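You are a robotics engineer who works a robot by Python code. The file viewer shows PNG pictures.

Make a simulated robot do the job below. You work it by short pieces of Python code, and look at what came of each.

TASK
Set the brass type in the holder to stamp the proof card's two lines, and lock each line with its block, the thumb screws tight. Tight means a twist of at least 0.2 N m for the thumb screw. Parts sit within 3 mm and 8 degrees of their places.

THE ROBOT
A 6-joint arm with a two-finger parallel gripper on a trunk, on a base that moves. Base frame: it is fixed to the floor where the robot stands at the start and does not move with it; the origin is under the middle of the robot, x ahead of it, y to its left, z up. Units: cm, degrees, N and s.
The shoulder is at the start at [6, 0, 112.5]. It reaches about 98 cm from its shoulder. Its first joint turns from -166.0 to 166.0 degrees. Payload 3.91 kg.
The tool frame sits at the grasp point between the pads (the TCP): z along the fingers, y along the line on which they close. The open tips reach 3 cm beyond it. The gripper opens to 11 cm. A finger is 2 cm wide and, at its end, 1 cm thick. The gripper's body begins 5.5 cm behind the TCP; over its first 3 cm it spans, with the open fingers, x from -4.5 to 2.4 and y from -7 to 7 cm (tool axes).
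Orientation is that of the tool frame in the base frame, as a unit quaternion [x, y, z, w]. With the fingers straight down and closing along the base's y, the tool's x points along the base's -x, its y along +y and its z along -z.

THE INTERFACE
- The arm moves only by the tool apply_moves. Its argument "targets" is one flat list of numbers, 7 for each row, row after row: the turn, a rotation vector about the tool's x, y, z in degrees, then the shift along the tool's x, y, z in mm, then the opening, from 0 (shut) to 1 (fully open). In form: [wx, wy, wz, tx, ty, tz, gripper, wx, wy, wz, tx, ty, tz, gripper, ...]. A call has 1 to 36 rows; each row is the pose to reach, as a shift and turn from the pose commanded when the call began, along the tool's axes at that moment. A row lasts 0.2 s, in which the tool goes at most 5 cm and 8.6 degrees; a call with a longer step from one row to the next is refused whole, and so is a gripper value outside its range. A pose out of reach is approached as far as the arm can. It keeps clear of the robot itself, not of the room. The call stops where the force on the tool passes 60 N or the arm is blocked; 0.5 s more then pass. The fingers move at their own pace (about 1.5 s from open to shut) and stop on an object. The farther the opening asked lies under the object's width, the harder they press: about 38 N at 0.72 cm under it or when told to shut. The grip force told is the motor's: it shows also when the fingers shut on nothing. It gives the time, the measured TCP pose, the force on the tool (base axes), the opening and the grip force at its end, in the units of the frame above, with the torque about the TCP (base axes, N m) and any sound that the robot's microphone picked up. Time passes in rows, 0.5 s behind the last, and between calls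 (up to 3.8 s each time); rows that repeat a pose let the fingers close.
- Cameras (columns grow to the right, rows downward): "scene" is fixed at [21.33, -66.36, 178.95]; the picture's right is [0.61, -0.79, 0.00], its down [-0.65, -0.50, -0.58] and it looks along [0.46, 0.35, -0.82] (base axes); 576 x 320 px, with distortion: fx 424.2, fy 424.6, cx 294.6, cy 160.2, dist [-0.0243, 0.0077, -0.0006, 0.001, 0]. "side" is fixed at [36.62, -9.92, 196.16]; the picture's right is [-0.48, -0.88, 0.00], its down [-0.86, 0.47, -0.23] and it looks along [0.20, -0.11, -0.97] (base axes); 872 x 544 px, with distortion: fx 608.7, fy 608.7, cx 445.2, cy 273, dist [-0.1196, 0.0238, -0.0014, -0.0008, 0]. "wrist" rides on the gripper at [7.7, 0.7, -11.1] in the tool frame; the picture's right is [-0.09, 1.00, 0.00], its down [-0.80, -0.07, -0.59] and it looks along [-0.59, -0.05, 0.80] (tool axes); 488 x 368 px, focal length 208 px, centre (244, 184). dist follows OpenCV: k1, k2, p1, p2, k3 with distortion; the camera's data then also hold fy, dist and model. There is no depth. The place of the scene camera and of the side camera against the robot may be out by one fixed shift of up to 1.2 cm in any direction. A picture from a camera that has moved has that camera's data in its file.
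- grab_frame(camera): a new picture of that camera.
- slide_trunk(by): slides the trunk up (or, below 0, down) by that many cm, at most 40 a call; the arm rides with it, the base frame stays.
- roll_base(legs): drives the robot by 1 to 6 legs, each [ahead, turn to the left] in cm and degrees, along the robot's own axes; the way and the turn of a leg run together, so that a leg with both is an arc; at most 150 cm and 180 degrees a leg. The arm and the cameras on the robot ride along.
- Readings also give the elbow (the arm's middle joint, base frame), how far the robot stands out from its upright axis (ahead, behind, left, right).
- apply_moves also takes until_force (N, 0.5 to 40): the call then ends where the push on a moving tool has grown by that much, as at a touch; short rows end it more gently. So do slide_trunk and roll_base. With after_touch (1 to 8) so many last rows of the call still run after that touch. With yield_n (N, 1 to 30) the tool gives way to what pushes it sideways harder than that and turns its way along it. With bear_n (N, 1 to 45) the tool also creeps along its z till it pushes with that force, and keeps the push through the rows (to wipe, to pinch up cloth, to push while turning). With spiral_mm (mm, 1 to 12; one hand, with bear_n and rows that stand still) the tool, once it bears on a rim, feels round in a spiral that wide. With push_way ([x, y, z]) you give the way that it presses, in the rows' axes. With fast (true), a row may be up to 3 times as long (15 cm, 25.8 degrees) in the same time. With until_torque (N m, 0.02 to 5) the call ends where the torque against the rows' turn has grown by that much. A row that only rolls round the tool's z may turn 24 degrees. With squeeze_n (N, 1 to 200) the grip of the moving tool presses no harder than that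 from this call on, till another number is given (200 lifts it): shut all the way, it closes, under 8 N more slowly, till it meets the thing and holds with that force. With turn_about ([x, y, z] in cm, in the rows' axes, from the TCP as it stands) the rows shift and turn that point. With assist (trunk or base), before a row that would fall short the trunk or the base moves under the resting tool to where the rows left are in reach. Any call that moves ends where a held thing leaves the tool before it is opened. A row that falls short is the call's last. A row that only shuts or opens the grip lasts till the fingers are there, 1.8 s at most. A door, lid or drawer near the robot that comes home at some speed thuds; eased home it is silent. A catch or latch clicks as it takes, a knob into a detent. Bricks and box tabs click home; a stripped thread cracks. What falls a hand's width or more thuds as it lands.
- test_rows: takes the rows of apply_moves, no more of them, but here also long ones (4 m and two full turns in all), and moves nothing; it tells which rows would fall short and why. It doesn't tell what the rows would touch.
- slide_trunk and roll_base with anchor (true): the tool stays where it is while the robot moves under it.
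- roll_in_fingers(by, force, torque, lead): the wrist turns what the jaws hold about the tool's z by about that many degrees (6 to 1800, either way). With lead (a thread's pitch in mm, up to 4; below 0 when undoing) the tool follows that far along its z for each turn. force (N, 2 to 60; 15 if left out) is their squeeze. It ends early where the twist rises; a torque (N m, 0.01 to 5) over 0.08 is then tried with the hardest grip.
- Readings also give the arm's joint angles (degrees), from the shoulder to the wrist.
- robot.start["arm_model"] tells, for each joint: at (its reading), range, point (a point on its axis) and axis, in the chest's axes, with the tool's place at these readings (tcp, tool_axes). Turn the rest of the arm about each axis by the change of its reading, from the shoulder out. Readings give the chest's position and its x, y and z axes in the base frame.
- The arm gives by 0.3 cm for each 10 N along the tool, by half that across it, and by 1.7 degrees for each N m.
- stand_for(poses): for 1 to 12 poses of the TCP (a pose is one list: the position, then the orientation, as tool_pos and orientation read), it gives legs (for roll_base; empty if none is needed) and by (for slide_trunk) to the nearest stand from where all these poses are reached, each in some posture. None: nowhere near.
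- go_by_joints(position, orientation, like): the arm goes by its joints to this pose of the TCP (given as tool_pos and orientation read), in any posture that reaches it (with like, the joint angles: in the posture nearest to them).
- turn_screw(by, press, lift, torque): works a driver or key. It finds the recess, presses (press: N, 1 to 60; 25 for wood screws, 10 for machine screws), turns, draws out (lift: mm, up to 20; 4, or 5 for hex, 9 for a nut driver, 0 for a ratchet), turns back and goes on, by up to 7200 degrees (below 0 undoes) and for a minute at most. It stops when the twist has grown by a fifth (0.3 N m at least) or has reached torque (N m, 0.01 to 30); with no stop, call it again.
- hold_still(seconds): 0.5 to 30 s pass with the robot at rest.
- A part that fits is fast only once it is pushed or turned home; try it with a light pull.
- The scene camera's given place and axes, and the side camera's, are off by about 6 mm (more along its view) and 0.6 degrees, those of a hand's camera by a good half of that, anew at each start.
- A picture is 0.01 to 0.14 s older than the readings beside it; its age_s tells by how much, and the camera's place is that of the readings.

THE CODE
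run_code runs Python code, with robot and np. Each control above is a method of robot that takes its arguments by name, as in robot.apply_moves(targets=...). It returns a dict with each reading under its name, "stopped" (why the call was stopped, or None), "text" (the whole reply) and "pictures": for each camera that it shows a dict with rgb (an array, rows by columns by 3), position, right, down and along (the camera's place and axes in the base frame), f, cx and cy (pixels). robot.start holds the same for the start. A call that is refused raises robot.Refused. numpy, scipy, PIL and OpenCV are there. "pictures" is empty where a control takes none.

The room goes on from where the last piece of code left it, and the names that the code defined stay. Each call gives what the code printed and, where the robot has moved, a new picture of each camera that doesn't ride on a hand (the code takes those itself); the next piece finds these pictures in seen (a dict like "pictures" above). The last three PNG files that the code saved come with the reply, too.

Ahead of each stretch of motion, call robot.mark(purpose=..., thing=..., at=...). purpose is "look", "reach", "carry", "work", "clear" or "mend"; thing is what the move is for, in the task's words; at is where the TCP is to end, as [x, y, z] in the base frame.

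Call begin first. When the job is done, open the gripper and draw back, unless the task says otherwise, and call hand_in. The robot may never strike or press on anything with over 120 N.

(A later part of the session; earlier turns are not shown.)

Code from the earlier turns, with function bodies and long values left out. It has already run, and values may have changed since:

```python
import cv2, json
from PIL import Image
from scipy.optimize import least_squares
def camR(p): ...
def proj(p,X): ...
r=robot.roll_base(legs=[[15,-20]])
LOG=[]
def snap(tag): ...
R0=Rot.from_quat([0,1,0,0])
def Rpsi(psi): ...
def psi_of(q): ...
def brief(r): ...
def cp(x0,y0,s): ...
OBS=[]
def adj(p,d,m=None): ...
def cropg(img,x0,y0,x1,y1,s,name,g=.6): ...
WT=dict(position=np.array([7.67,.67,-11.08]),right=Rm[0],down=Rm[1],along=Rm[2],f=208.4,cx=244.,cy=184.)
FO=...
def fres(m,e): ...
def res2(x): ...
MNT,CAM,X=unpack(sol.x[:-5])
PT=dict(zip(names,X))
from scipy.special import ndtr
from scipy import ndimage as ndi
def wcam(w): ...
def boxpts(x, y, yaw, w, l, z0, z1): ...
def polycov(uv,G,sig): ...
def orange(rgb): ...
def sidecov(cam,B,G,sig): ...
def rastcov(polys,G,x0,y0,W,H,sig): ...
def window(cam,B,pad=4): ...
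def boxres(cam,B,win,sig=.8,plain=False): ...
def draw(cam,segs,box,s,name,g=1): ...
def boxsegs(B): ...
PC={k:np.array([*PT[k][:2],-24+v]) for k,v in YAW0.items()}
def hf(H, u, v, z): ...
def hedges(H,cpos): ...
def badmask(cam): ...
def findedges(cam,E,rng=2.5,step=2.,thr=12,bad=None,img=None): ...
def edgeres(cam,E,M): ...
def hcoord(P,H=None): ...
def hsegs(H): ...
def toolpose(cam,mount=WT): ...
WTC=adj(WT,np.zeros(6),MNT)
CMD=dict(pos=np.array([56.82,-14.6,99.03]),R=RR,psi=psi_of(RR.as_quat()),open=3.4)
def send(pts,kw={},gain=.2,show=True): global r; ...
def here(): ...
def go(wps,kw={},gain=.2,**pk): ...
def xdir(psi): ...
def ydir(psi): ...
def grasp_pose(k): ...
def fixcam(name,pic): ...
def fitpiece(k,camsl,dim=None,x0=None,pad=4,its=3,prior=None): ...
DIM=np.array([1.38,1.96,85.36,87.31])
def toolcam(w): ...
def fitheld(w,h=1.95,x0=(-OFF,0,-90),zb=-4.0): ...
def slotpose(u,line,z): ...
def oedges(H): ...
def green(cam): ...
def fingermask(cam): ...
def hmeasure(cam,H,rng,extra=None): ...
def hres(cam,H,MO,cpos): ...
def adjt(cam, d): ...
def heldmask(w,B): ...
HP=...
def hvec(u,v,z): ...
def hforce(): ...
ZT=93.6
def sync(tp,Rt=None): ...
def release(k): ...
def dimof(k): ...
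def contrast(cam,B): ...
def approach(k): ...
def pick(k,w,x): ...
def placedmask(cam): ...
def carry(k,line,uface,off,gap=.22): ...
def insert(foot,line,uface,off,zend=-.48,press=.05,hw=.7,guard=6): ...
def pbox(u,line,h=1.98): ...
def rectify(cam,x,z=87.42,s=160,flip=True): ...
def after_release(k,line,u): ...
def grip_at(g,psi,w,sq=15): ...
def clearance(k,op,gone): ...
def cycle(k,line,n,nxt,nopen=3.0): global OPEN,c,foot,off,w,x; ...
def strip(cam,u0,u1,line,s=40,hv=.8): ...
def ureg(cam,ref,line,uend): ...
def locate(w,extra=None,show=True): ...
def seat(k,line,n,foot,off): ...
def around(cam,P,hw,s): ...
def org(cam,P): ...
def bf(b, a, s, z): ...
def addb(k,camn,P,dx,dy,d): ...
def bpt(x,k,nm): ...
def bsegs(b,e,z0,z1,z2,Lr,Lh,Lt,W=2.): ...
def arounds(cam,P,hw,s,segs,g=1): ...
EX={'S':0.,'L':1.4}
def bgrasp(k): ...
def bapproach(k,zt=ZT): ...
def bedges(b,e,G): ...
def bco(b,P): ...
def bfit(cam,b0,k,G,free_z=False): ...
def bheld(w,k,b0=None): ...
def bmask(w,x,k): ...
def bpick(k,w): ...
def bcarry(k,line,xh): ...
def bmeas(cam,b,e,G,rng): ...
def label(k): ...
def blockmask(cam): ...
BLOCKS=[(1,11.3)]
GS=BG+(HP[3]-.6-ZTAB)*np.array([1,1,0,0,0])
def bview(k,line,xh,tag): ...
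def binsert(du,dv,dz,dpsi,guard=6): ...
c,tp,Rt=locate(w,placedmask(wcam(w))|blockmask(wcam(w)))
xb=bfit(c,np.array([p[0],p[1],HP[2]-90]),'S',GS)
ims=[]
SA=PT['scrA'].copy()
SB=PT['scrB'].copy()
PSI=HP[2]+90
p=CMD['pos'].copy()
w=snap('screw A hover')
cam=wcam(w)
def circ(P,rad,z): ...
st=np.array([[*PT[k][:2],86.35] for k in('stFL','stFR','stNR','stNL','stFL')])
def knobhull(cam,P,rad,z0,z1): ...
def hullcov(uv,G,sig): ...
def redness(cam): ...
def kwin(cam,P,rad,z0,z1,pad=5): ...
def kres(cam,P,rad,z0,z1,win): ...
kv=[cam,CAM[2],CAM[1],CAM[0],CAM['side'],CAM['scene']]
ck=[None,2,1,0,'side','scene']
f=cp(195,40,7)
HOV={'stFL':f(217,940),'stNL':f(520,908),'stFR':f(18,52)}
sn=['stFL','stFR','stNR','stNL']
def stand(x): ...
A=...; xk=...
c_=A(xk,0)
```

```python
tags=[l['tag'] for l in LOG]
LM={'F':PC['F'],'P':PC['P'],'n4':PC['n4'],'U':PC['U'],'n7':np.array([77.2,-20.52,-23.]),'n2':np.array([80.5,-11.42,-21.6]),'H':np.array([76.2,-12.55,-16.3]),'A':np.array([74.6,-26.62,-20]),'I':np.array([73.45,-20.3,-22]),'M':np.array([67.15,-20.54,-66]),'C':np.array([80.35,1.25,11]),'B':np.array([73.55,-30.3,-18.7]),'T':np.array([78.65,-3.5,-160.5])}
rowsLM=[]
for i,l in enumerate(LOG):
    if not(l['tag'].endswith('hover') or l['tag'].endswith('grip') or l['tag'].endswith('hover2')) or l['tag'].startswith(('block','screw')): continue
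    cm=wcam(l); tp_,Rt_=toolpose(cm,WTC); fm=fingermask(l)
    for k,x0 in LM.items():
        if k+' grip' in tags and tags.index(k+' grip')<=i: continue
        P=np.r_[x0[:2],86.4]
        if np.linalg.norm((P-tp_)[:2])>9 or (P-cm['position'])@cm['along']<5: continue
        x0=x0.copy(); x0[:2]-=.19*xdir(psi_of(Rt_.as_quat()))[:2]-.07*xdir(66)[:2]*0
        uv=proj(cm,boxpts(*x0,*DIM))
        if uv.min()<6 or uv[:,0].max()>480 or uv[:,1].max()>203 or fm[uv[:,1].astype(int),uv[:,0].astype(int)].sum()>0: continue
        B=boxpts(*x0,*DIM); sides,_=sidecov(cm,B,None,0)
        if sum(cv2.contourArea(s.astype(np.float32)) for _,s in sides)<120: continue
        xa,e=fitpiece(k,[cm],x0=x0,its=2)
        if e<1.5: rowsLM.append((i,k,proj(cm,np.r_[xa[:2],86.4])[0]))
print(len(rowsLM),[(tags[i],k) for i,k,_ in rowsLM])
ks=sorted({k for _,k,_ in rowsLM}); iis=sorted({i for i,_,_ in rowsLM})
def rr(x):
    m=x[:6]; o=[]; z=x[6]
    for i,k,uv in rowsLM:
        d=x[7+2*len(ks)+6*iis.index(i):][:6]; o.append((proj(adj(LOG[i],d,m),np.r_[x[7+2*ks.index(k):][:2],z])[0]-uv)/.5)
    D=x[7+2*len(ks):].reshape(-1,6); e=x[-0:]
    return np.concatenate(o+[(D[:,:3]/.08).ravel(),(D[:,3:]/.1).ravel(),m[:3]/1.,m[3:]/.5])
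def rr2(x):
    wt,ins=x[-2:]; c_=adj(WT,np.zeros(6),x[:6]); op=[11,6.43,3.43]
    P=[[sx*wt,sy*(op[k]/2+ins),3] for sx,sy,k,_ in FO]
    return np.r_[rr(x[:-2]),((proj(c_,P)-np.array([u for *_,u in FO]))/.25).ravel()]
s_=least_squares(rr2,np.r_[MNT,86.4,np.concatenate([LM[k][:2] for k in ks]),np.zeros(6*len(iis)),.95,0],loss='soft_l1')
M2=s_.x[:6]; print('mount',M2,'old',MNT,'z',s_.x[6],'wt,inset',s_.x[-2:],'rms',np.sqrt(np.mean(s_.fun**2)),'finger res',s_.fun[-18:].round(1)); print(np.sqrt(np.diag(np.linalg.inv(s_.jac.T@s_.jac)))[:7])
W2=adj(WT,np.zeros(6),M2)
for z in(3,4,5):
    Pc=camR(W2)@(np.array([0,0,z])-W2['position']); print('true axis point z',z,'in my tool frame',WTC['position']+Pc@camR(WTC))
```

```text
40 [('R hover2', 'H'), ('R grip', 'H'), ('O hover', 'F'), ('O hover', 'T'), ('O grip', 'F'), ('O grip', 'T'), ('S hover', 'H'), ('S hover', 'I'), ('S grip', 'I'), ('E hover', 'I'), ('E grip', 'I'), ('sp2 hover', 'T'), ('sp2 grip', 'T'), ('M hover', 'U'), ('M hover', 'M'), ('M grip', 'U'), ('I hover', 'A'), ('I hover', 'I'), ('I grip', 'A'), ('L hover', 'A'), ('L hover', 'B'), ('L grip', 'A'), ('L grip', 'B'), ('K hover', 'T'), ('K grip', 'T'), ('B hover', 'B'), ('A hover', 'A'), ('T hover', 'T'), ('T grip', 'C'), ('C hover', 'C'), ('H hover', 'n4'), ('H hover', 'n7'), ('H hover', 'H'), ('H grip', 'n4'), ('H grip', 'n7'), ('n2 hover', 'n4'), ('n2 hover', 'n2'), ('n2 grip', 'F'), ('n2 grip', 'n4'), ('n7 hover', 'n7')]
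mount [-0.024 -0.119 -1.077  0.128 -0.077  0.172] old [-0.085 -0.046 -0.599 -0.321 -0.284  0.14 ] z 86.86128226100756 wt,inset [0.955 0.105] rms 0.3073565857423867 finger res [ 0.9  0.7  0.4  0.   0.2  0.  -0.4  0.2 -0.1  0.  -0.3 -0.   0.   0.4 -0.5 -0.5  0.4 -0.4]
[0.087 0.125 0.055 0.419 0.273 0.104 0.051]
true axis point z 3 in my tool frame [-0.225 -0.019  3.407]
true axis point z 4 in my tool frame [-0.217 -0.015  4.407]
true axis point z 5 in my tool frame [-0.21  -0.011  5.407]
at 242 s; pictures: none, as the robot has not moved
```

```python
AX=np.array([-.22,-.015]); TIP=3.42; KR=1.282; KT,KB=87.714,86.859
def fitknob(cam,P,z0,z1,freez=False):
    x=np.r_[P[:2],0.]
    for it in range(2):
        win=kwin(cam,x[:2],KR,z0+x[2],z1+x[2]); s=least_squares(lambda x:np.r_[kres(cam,x[:2],KR,z0+x[2],z1+x[2],win)*.5,x[2]/(.3 if freez else .001)],x,loss='soft_l1'); x=s.x
    return x
def spick(P,w):
    cam=wcam(w); zr=toolpose(w)[0][2]; k=fitknob(cam,P,KB,KT); psi=CMD['psi']; print('knob',k)
    g=np.r_[k[:2],KT-.68+TIP]-AX[0]*xdir(psi)-AX[1]*ydir(psi)
    grip_at(g,psi,w,sq=20); w=snap('screw grip'); return sheld(w)
def sheld(w,zt=-TIP+.68):
    c=toolcam(w); k=fitknob(c,[-AX[0],AX[1]],zt-.855,zt); print('held: off axis x %.3f y %.3f'%(-k[0]-AX[0],k[1]-AX[1]))
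    return k,draw(c,[circ(k,KR,zt),circ(k,KR,zt-.855)],(205,115,285,195),8,None,g=.7)
kh,im=spick(SA,w); Image.fromarray(im).save('a.png'); print(toolpose(LOG[-1])[0])
```

```text
knob [ 47.545 -28.697   0.   ]
5 rows t=243.8 pos=[47.38, -28.85, 90.58] psi=66.17 F=[0.4, -0.4, 0.1] T=[0.01, 0.0, 0.01] open=2.44 gf=18.4 stop=None err [-0.12  0.08  0.13] [-0.09  0.35 -0.42]
held: off axis x 0.092 y -0.004
[ 47.455 -28.877  90.542]
at 244 s; pictures: scene, side, a.png
```

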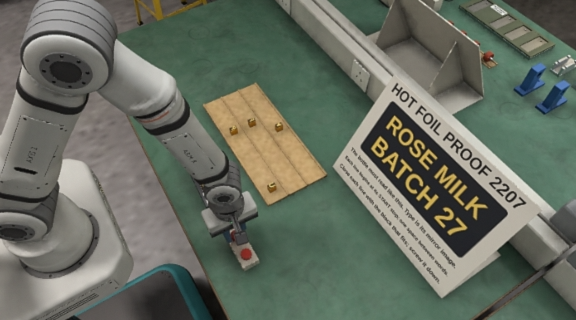

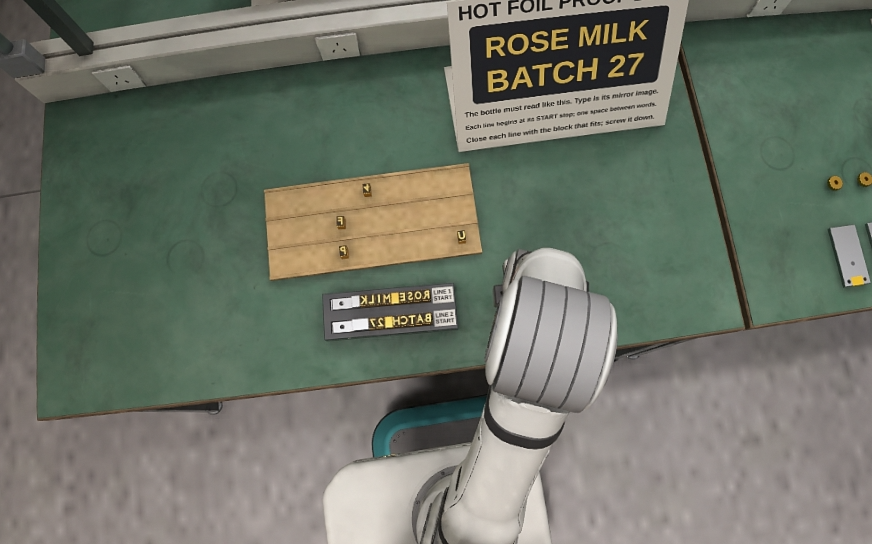

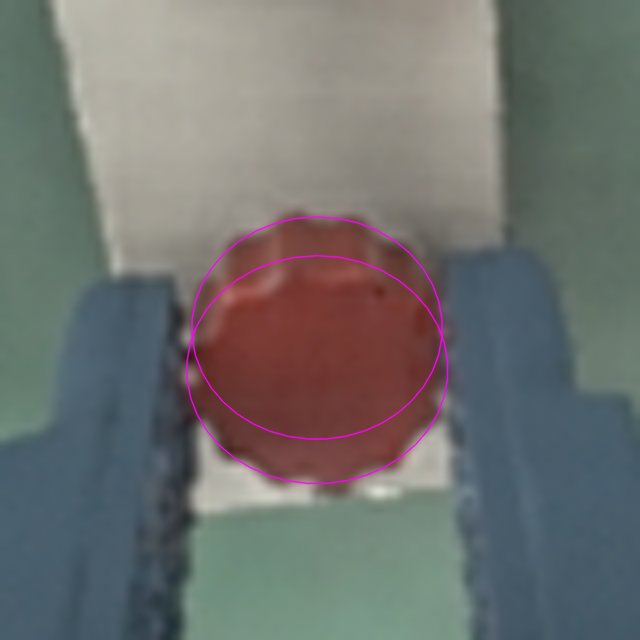

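```python
def scarry(line,kh,zh):
    PSI=HP[2]+90; hole=hf(HP,16.34,-HP[6]*line,0); tg=hole+kh[0]*xdir(PSI)-kh[1]*ydir(PSI)
    robot.mark(purpose='carry',thing='thumb screw for line %d'%(line+1),at=[float(tg[0]),float(tg[1]),91.8])
    p0=CMD['pos'].copy()
    go([[p0[0],p0[1],95.8,CMD['psi'],0],[tg[0],tg[1],95.8,PSI,0],[tg[0],tg[1],zh,PSI,0]],blend=[2.3,1.6],gain=.1)
    return sview(line,'place')
def knobmask(w,k,zt=-TIP+.68):
    return heldmask(w,np.vstack([circ(k,1.35,zt),circ(k,1.35,zt-1)]))
SCREWS=[]
def sview(line,tag):
    w=snap('screw %d %s'%(line,tag)); k,im=sheld(w); cam=wcam(w); a=cam['rgb'].astype(int)
    red=ndi.binary_dilation(a[...,0]-a[...,1]>30,iterations=3)
    c,tp,Rt=locate(w,knobmask(w,k)|placedmask(cam)|blockmask(cam)|red)
    print('knob',hcoord(tp+Rt.apply(R0.inv().apply([k[0],k[1],-TIP+.25]))))
    return w,c,tp,k,im
w,c,tp,kh,im=scarry(0,kh,93.3); sync(tp)
hs=[circ(hf(HP,16.34,-HP[6]*l,0),.47,HP[3]) for l in(0,1)]
Image.fromarray(np.hstack([draw(c,s,(195,85,320,200),6,None,g=.7) for s in([],hs+hsegs(HP)[::2])])).save('a.png')
sc_=robot.grab_frame(camera='scene')['pictures']['scene']; Image.fromarray(arounds(fixcam('scene',sc_),hf(HP,16.3,0,2),25,16,[],.8)).save('b.png')
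```

```text
13 rows t=246.8 pos=[62.95, -1.25, 93.25] psi=66.74 F=[-0.7, -0.1, 0.4] T=[-0.01, 0.0, 0.01] open=2.44 gf=18.2 stop=None err [ 0.2   0.05 -0.05] [-0.25 -0.03  0.11]
held: off axis x 0.131 y -0.036
locate tcp [16.247  0.042  6.051] foot [16.235  0.046  2.051] cmd [16.225 -0.002  6.157] ureg 0.03 q 0.87
knob [16.326  0.096  2.881]
at 247 s; pictures: scene, side, a.png, b.png
```

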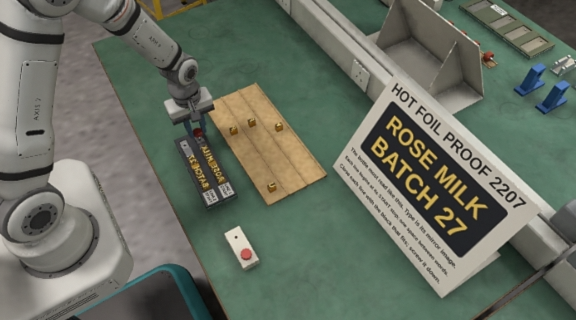

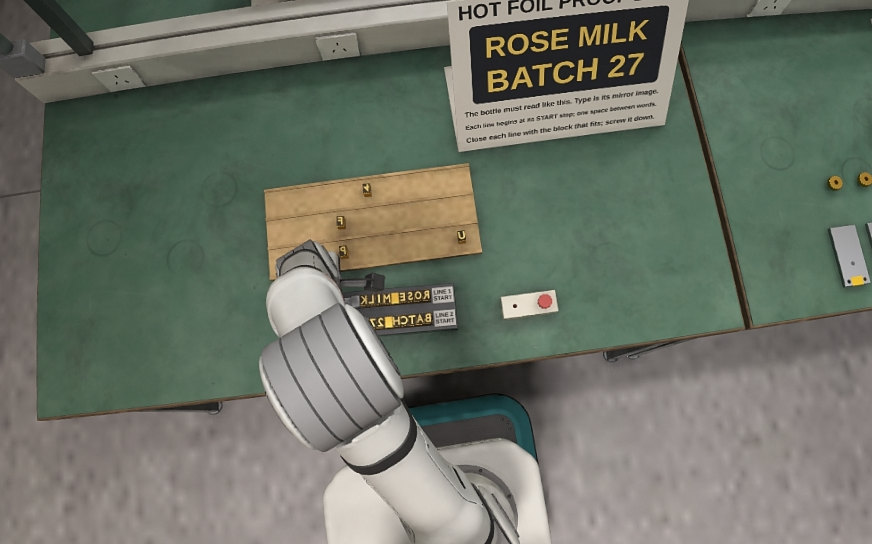

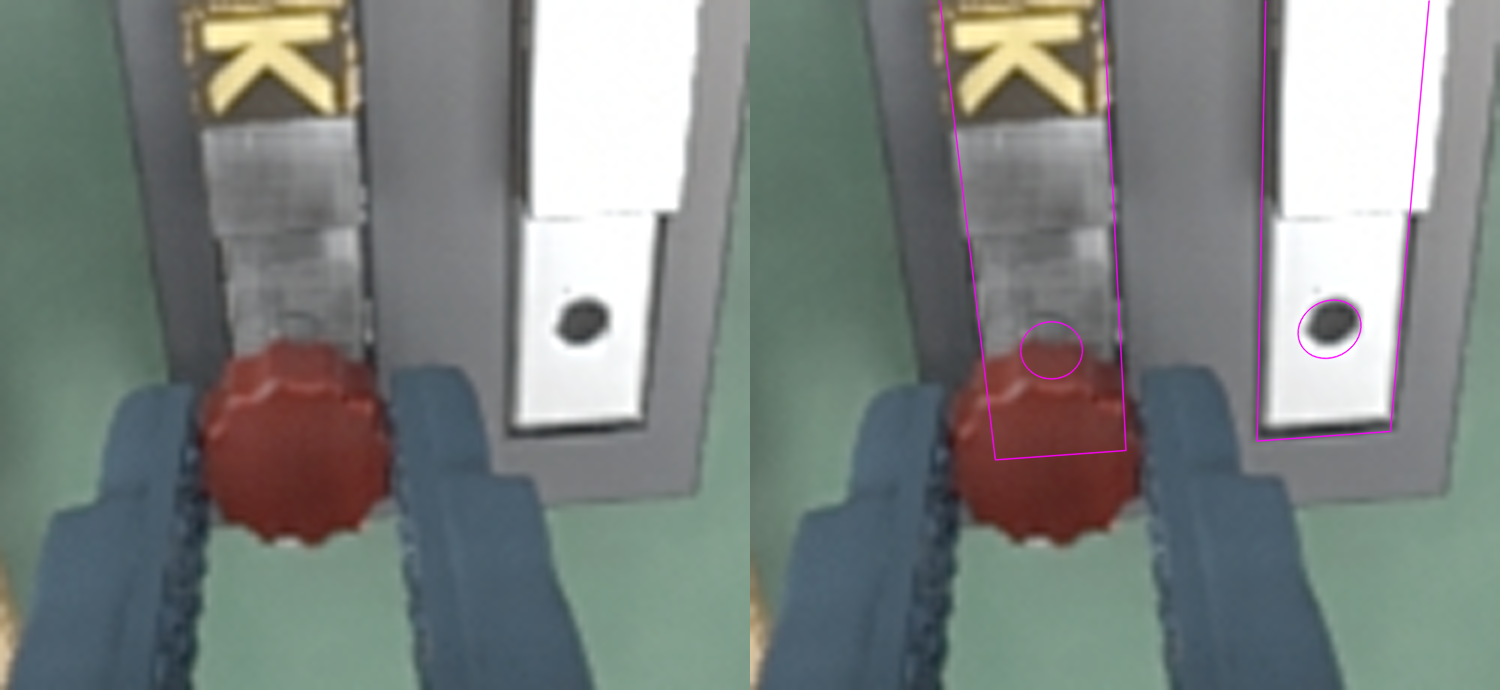

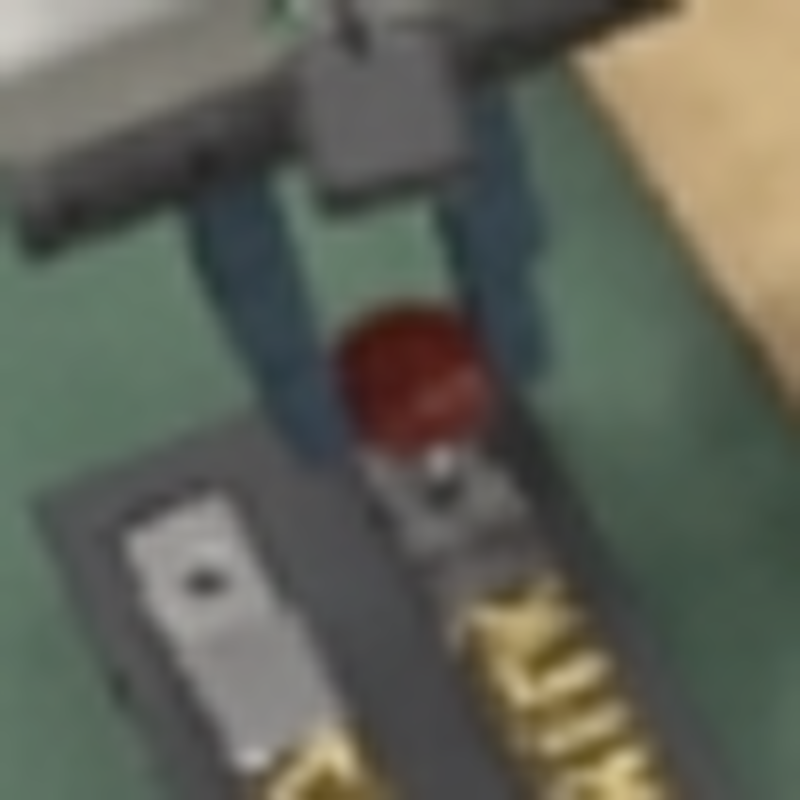

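```python
def sinsert(du,dv,dz,guard=4):
    p=CMD['pos'].copy(); ps=CMD['psi']; n=int(np.ceil(-dz/.17))
    send([[*(p+hvec(du,dv,dz*(i+1)/n)),ps,0] for i in range(n)],dict(until_force=guard),gain=0.); print('force u,v,z',hforce())
sinsert(-.055,-.085,-2.1)
w,c,tp,kh,im=sview(0,'in')
Image.fromarray(np.hstack([draw(c,s,(195,85,320,200),6,None,g=.7) for s in([],hs+hsegs(HP)[::2])])).save('a.png')
```

```text
13 rows t=248.5 pos=[62.75, -1.14, 92.76] psi=66.74 F=[0.4, 0.6, 1.0] T=[0.0, -0.01, 0.01] open=2.44 gf=18.3 stop=stopped in row 6: the force on the tool changed by as much as was asked; the commanded pose now lies on the row's line, as far along as the tool got err [0.03 0.17 1.67] [-0.1  -0.06  0.1 ]
force u,v,z [0.709 0.129 1.   ]
held: off axis x 0.114 y -0.027
locate tcp [16.241 -0.146  5.535] foot [16.235 -0.143  1.535] cmd [16.363 -0.081  5.622] ureg 0.01 q 0.86
knob [16.342 -0.102  2.365]
at 248 s; pictures: scene, side, a.png
```

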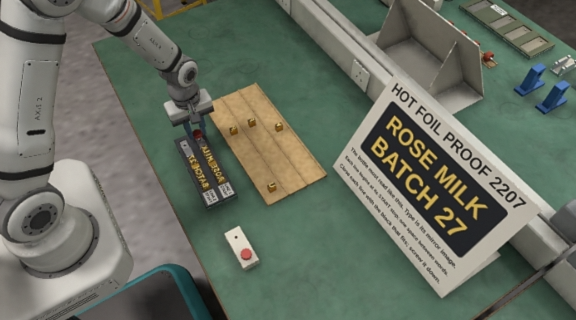

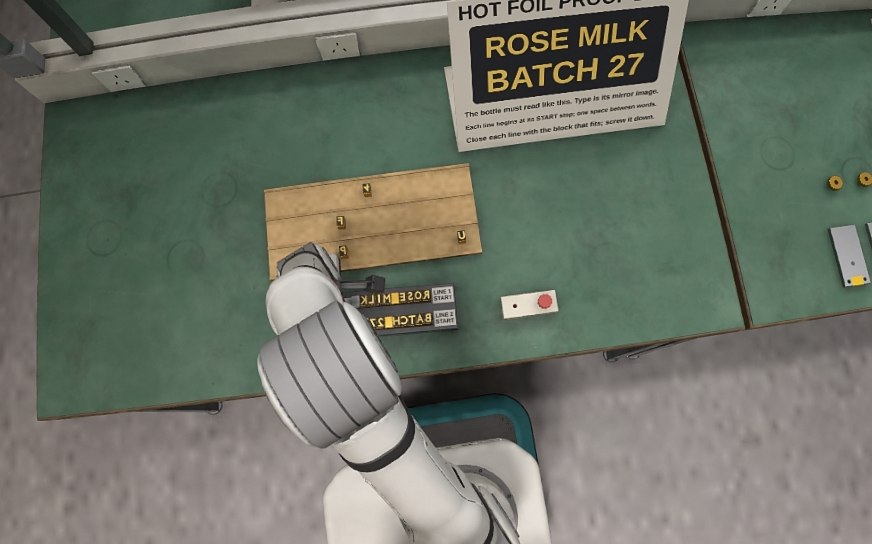

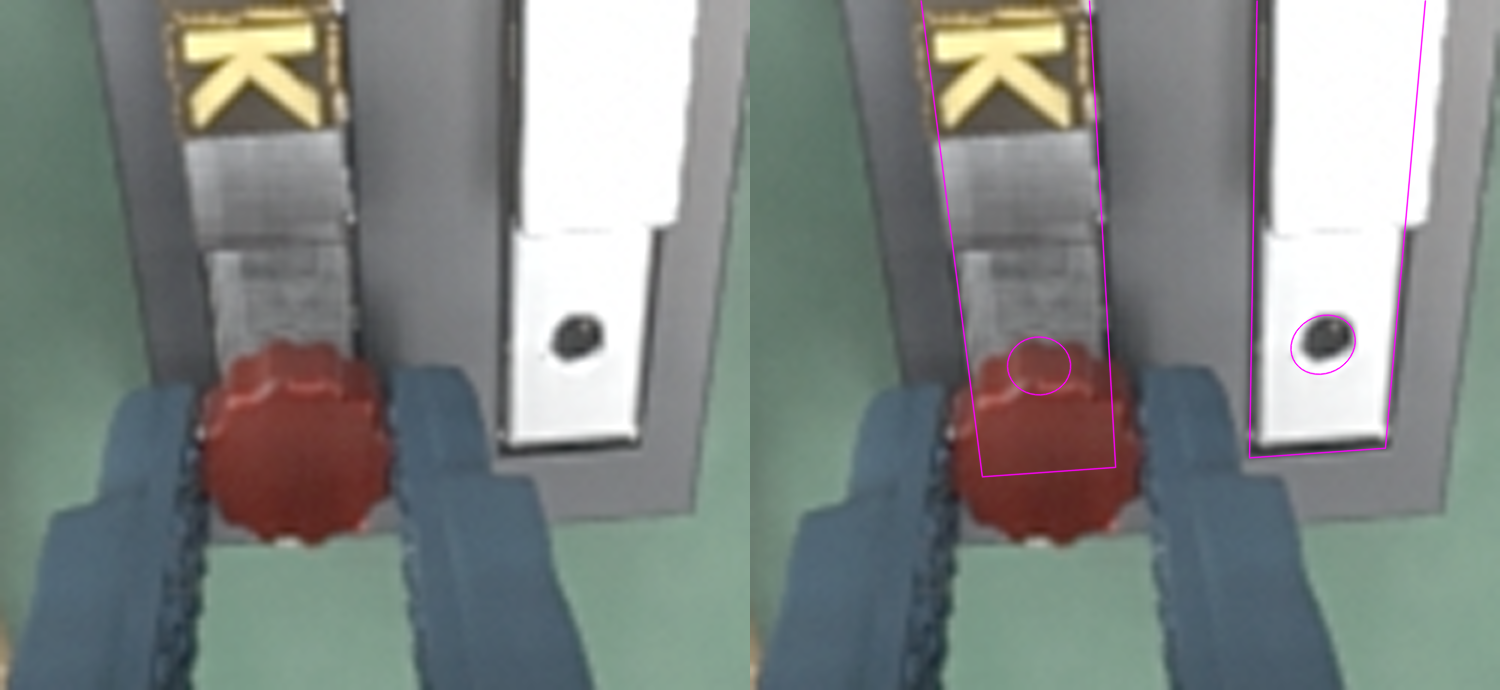

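```python
CMD.update(pos=np.array(tp),R=Rpsi(66.7),psi=66.7)
p=CMD['pos'].copy(); ps=CMD['psi']
send([[*(p+hvec(-.04,.1,z)),ps,0] for z in [.0]+list(-.14*np.arange(1,12))],dict(until_force=5),gain=0.); print('force u,v,z',hforce())
w,c,tp,kh,im=sview(0,'in')
Image.fromarray(np.hstack([draw(c,s,(195,85,320,200),6,None,g=.7) for s in([],hs+hsegs(HP)[::2])])).save('a.png')
```

```text
12 rows t=249.8 pos=[62.85, -1.24, 92.64] psi=66.74 F=[-0.3, -1.9, 0.6] T=[-0.06, 0.0, 0.02] open=2.44 gf=18.6 stop=stopped in row 4: the force on the tool changed by as much as was asked; the commanded pose now lies on the row's line, as far along as the tool got err [0.13 0.06 1.51] [-0.29 -0.19  0.04]
force u,v,z [-1.863  0.478  0.6  ]
held: off axis x 0.113 y -0.032
locate tcp [16.137 -0.044  5.462] foot [16.128 -0.034  1.462] cmd [16.311  0.051  5.502] ureg -0.03 q 0.87
knob [16.238  0.01   2.292]
at 250 s; pictures: scene, side, a.png
```

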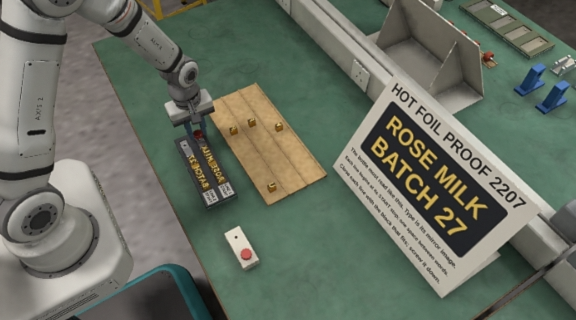

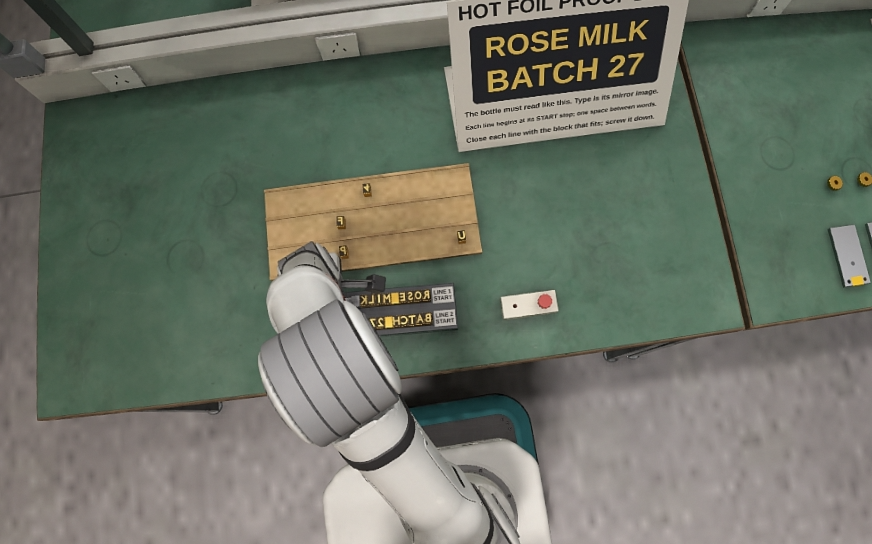

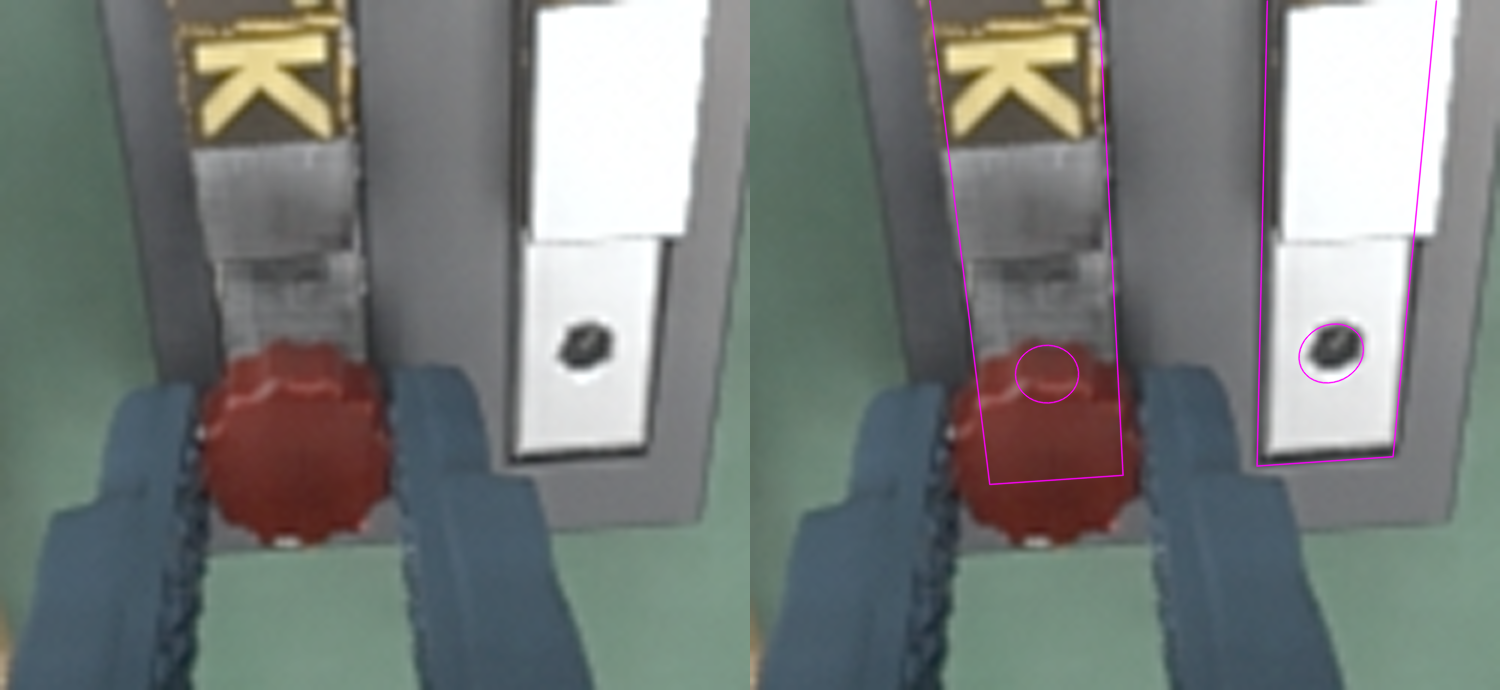

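```python
robot.mark(purpose='work',thing='thumb screw for line 1',at=[float(tp[0]),float(tp[1]),92.0])
r=robot.apply_moves(targets=[0,0,0,0,0,0,0]*2,bear_n=7,spiral_mm=2); print(r['text']); print(hforce())
w,c,tp,kh,im=sview(0,'in')
Image.fromarray(np.hstack([draw(c,s,(195,85,320,200),6,None,g=.7) for s in([],hs+hsegs(HP)[::2])])).save('a.png')
```

```text
time: 252.9
tool_pos: [62.87, -1.25, 91.57]
orientation: [-0.55, 0.835, 0.001, 0.001]
force: [-0.8, -0.3, 0.8]
mean force: [-0.2, 0.13, 3.39]
ft_torque: [-0.01, -0.11, -0.02]
opening: 2.44
grip_force: 18.4
joint angles: [-22.9, 31.5, 0.0, 125.6, 0.3, 23.0, -63.9]
elbow: [44.81, -2.44, 144.41]
joints allow a turn about the tool's z of: [230.0, -110.0]
the tool went since the first touch: [0.06, 0.06, -1.06]
trunk travel left (down, up): [-55.0, 6.0]
robot x, y, heading: [15.39, -1.45, -19.6]
stands out: [50.4, 26.0, 26.3, 26.3]
chest position: [15.24, -1.62, 112.53]
chest axes: [[0.9416, -0.3368, 0.0], [0.3368, 0.9416, -0.0001], [0.0, 0.0001, 1.0]]
stopped in row 2: it sank and bears again, or is held from two sides; the commanded pose is now the measured one
[-0.593 -0.615  0.8  ]
held: off axis x 0.082 y -0.036
locate tcp [16.168 -0.012  4.329] foot [16.183 -0.024  0.329] cmd [16.311  0.051  5.502] ureg 0.07 q 0.86
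knob [16.318  0.029  1.16 ]
at 253 s; pictures: scene, side, a.png
```

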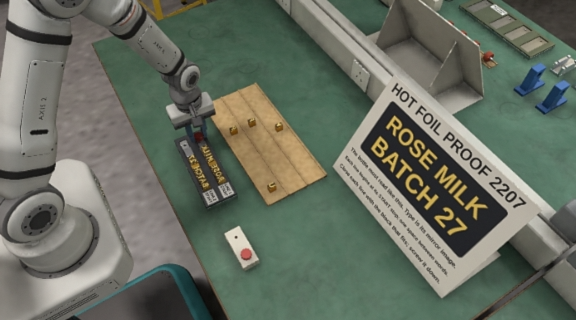

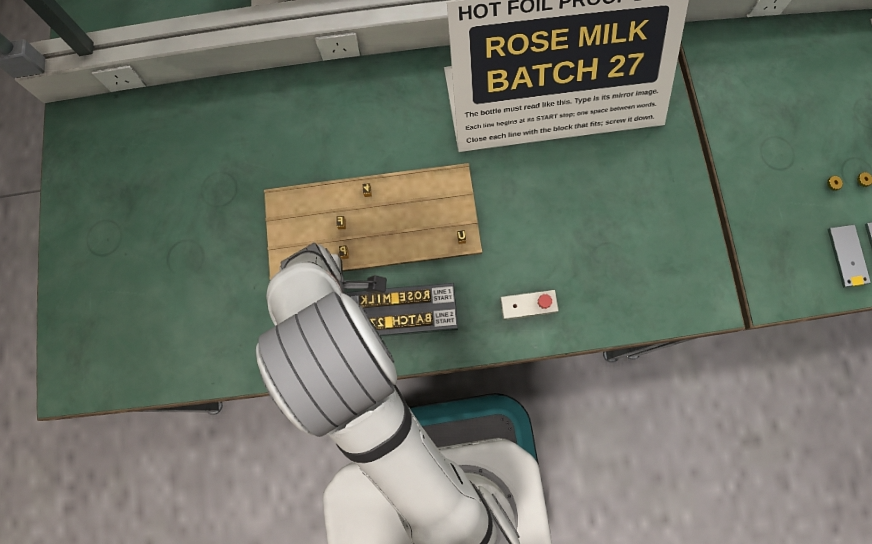

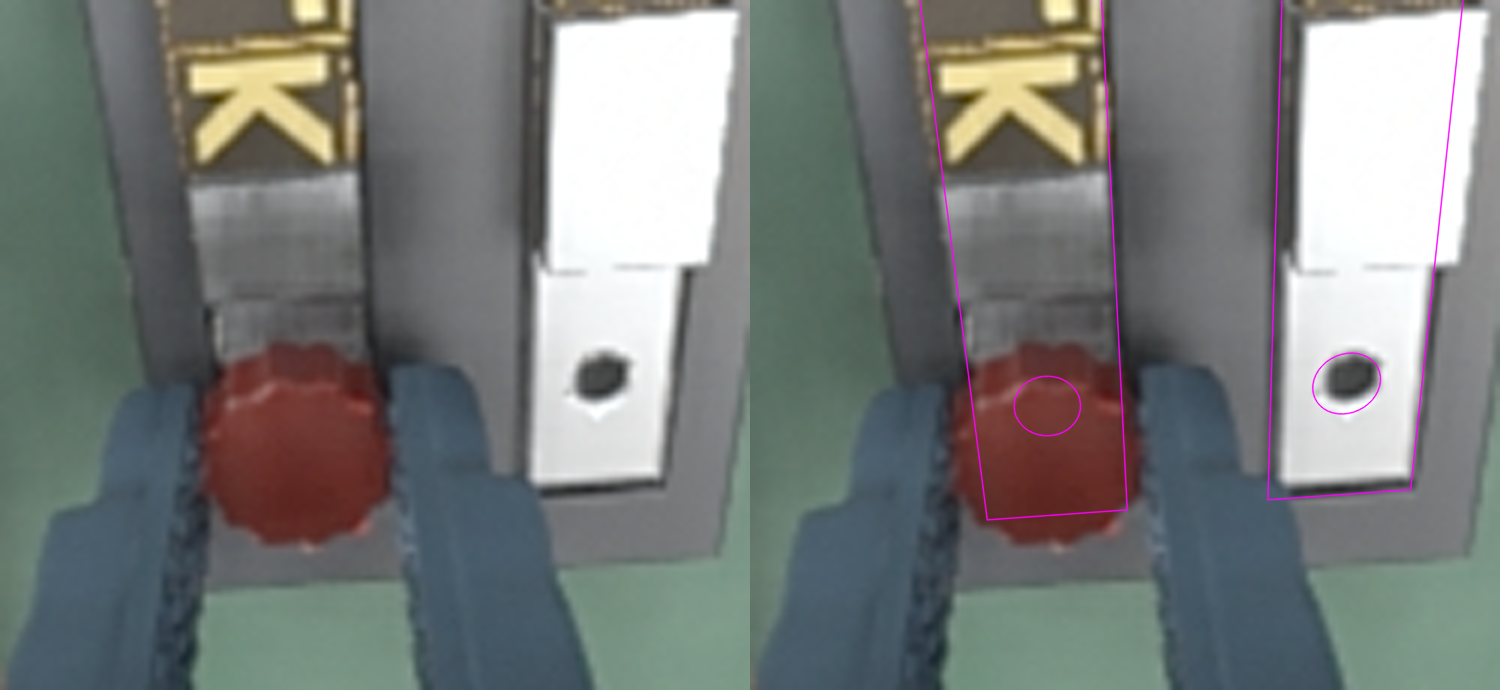

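```python
TH=0.   # roll from the middle, clockwise positive
def strokes(n,shift=(0,0),feed=.02,push=.05,torque=.12,sq=14,opn=3.1,dz0=0.):
    global r,TH
    rows=[]; g=opn/11; t0=TH; sx=sy=0.; z=0.; th=TH
    add=lambda th,z,g: rows.append([0,0,th-t0,sx*10,sy*10,z*10,g])
    if th<30 and r['opening']<2.7:
        m=int(np.ceil((36-th)/24))
        for i in range(1,m+1): add(th+(36-th)*i/m,push*i/m,0)
        th=36; z=push; base=feed/2
    else: base=-push if r['opening']<2.7 else 0.
    for s in range(n):
        if s or r['opening']<2.7: add(th,z,g)
        z0=z; base+=dz0 if s==0 else 0
        m=int(np.ceil((th+36)/24-1e-6))
        for i in range(1,m+1):
            if s==0: sx,sy=shift[0]*i/m,shift[1]*i/m
            add(th+(-36-th)*i/m,z0+(base-z0)*i/m,g)
        add(-36,base,0)
        for i in(1,2,3): add(-36+24*i,base+(push+feed)*i/3,0)
        th=36; z=base+push+feed; base+=feed
    r=robot.apply_moves(targets=[float(v) for v in np.ravel(rows)],until_torque=torque,squeeze_n=sq)
    TH=(HP[2]+90)-psi_of(r['orientation']) if r['stopped'] else 36.
    print(len(rows),'rows',brief(r),'TH',TH); print([l for l in r['text'].split('\n') if 'sound' in l.lower() or 'hear' in l.lower()])
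def slook(line,name='a.png'):
    w=snap('screw %d turn'%line); cam=wcam(w); a=cam['rgb'].astype(int); red=ndi.binary_dilation(a[...,0]-a[...,1]>30,iterations=4)
    c,tp,Rt=locate(w,placedmask(cam)|blockmask(cam)|red); k,im=sheld(w)
    ax=hcoord(tp+Rt.apply([AX[0],AX[1],TIP])); print('axis at the tips',ax)
    Image.fromarray(np.hstack([draw(c,s,(185,85,320,205),5,None,g=.7) for s in([],hs+hsegs(HP)[::2])])).save(name); return w,c,tp,k
robot.mark(purpose='work',thing='thumb screw for line 1',at=[62.85,-1.3,91.2])
strokes(3,shift=(.06,-.02))
w,c,tp,kh=slook(0)
```

```text
26 rows t=262.1 pos=[62.88, -1.35, 91.54] psi=30.38 F=[-1.1, 0.4, 1.0] T=[0.01, -0.01, -0.02] open=2.47 gf=11.6 stop=None TH 36.0
[]
locate tcp [16.206 -0.124  4.295] foot [16.231 -0.137  0.295] cmd [16.311  0.051  5.502] ureg -0.26 q 0.82
held: off axis x -0.007 y 0.002
axis at the tips [16.396  0.007  0.875]
at 262 s; pictures: scene, side, a.png
```

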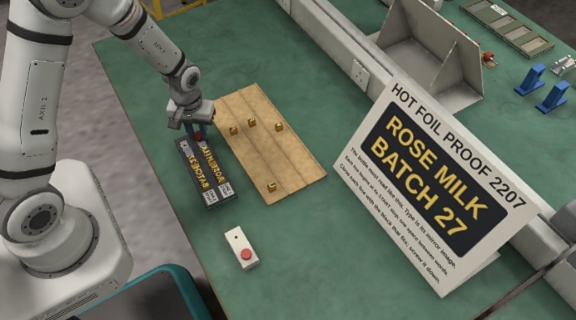

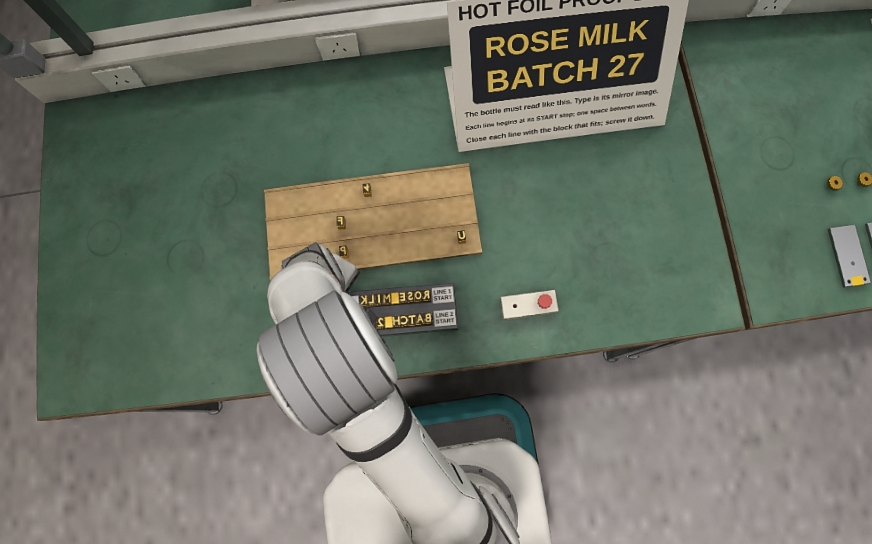

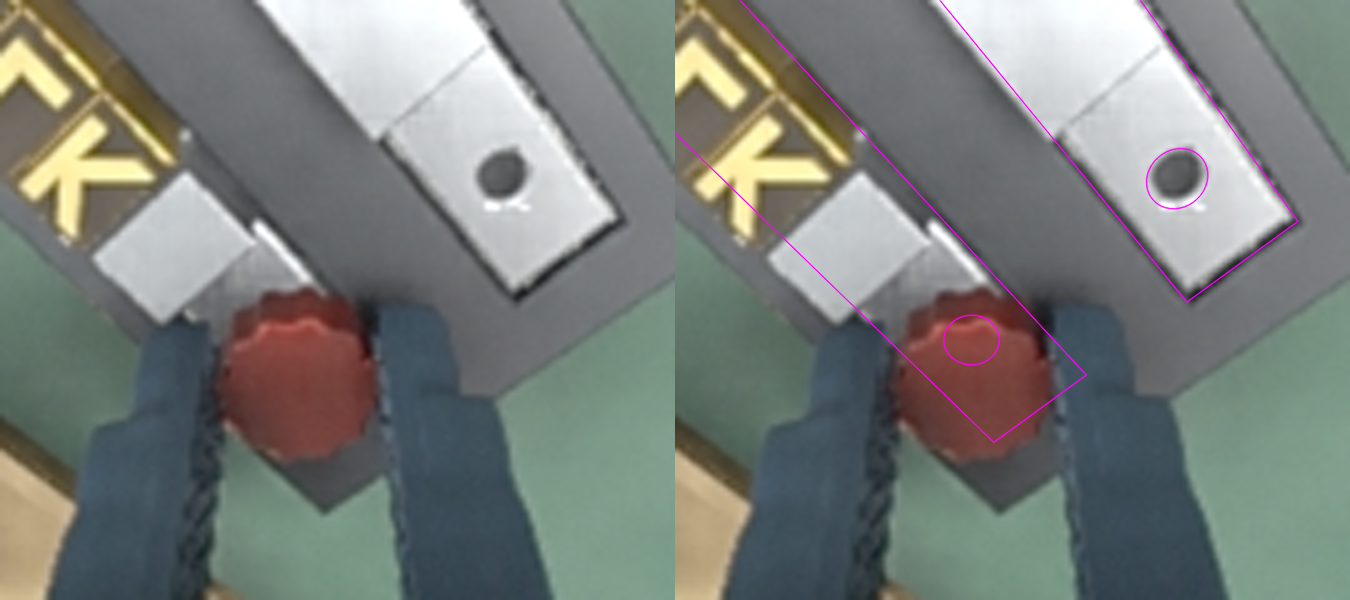

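```python
def knobz(c,line):
    # the other line's block serves as a near reference for the camera
    k,un,v=('L',11.38,-HP[6]) if line==0 else ('S',12.68,0.)
    p=hf(HP,un,v,0); xb=bfit(c,np.array([p[0],p[1],HP[2]-90]),k,GS)
    d=bf(xb[:3],3.65+EX[k],0,0)-bf([p[0],p[1],HP[2]-90],3.65+EX[k],0,0); P=hf(HP,16.36,-HP[6]*line,0)+d; z=1.5
    for it in range(3):
        win=kwin(c,P,KR,HP[3]+z-.855,HP[3]+z); z=least_squares(lambda z:kres(c,P,KR,HP[3]+z[0]-.855,HP[3]+z[0],win),[z],loss='soft_l1').x[0]
    print('knob top %.2f'%z,'ref shift',d[:2]); return z
def bmeas(cam,b,e,G,rng):
    a=cam['rgb'].astype(int); bad=ndi.binary_dilation((a[...,0]-a[...,2]>45),iterations=2)|ndi.binary_dilation(ndi.binary_opening((a[...,2]>a[...,0]+18)&(a[...,0]<70)),iterations=2)
    return findedges(cam,bedges(b,e,G),rng=rng,step=1.,bad=bad,thr=8)
knobz(LOG[-2]['cam'],0); knobz(c,0)
strokes(4)
w,c,tp,kh=slook(0); knobz(c,0)
```

```text
bfit [  56.953   -4.077 -113.048   -0.   ] n [37 26 37 25 26 18] rms 1.05
knob top 1.60 ref shift [-0.065  0.015]
bfit [  56.996   -4.039 -112.97     0.   ] n [40 30 39 29 15 21] rms 1.12
knob top 1.65 ref shift [-0.028  0.055]
32 rows t=273.7 pos=[62.76, -1.33, 91.42] psi=30.96 F=[-3.3, 1.7, 0.9] T=[0.01, -0.02, 0.02] open=2.53 gf=12.1 stop=None TH 36.0
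[]
locate tcp [16.16  -0.147  4.23 ] foot [16.177 -0.163  0.23 ] cmd [16.311  0.051  5.502] ureg -0.16 q 0.82
held: off axis x -0.072 y 0.011
axis at the tips [16.345 -0.021  0.811]
bfit [  56.992   -4.038 -113.13     0.   ] n [42 30 39 29 29 21] rms 1.15
knob top 1.59 ref shift [-0.018  0.051]
at 274 s; pictures: scene, side, a.png
```

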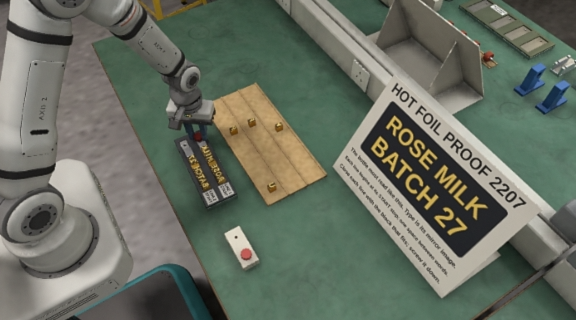

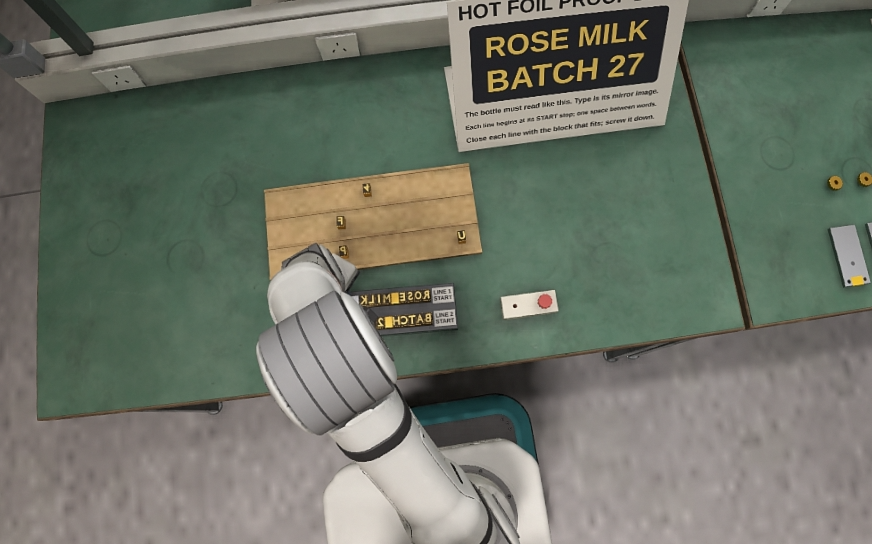

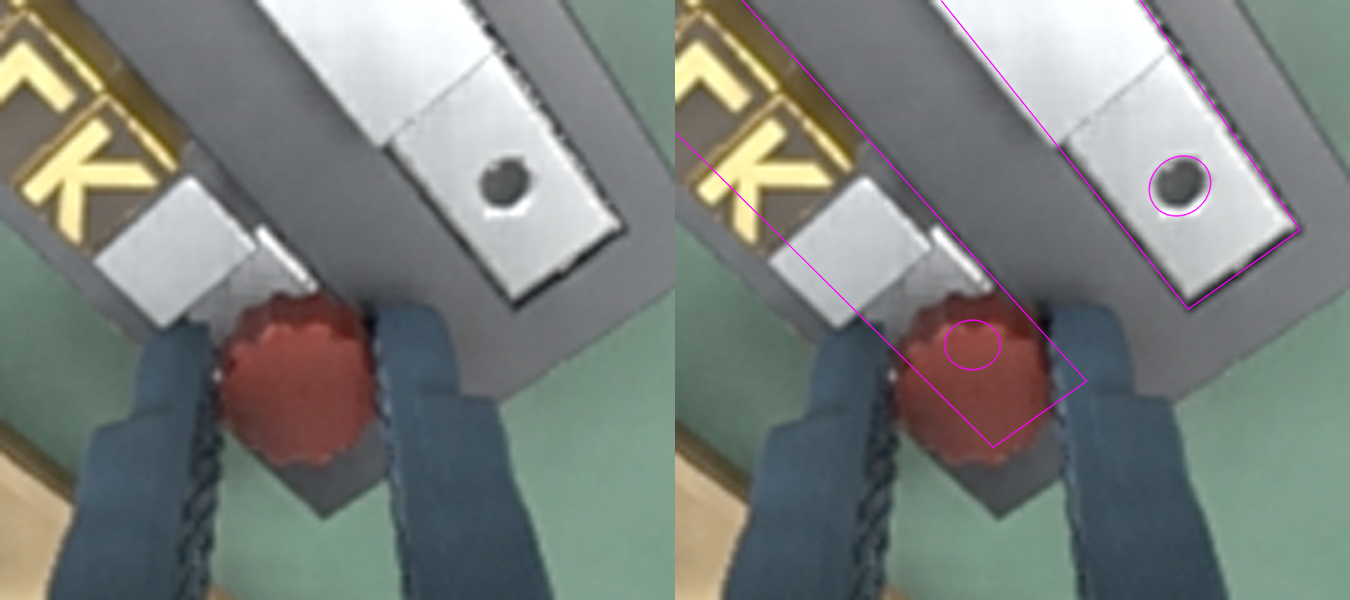

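```python
def tshift(du,dv):
    d=hvec(du,dv,0); ps=psi_of(r['orientation']); return (d@xdir(ps),d@ydir(ps))
strokes(4,shift=tshift(0,-.04)); print(hforce())
w,c,tp,kh=slook(0); knobz(c,0)
if not r['stopped']:
    strokes(4); print(hforce())
    w,c,tp,kh=slook(0); knobz(c,0)
```

```text
32 rows t=286.2 pos=[62.7, -1.36, 91.25] psi=30.38 F=[-1.5, -1.1, 0.5] T=[0.0, 0.02, -0.01] open=2.52 gf=11.6 stop=None TH 36.0
[]
[-1.605 -0.941  0.5  ]
locate tcp [16.131 -0.181  4.07 ] foot [16.142 -0.204  0.07 ] cmd [16.311  0.051  5.502] ureg -0.05 q 0.80
held: off axis x -0.185 y 0.003
axis at the tips [16.309 -0.059  0.65 ]
bfit [  57.      -4.049 -113.       0.   ] n [42 30 39 29 29 21] rms 0.97
knob top 1.56 ref shift [-0.021  0.045]
32 rows t=298.7 pos=[62.95, -1.26, 91.07] psi=30.74 F=[0.4, -0.4, 0.6] T=[0.02, -0.08, 0.05] open=2.51 gf=11.7 stop=None TH 36.0
[]
[-0.209  0.526  0.6  ]
locate tcp [16.255 -0.109  4.032] foot [16.257 -0.114  0.032] cmd [16.311  0.051  5.502] ureg -0.06 q 0.81
held: off axis x -0.006 y -0.007
axis at the tips [16.426  0.028  0.612]
bfit [  56.991   -4.05  -113.036    0.   ] n [41 31 40 29 30 22] rms 1.09
knob top 1.47 ref shift [-0.027  0.042]
at 299 s; pictures: scene, side, a.png
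```

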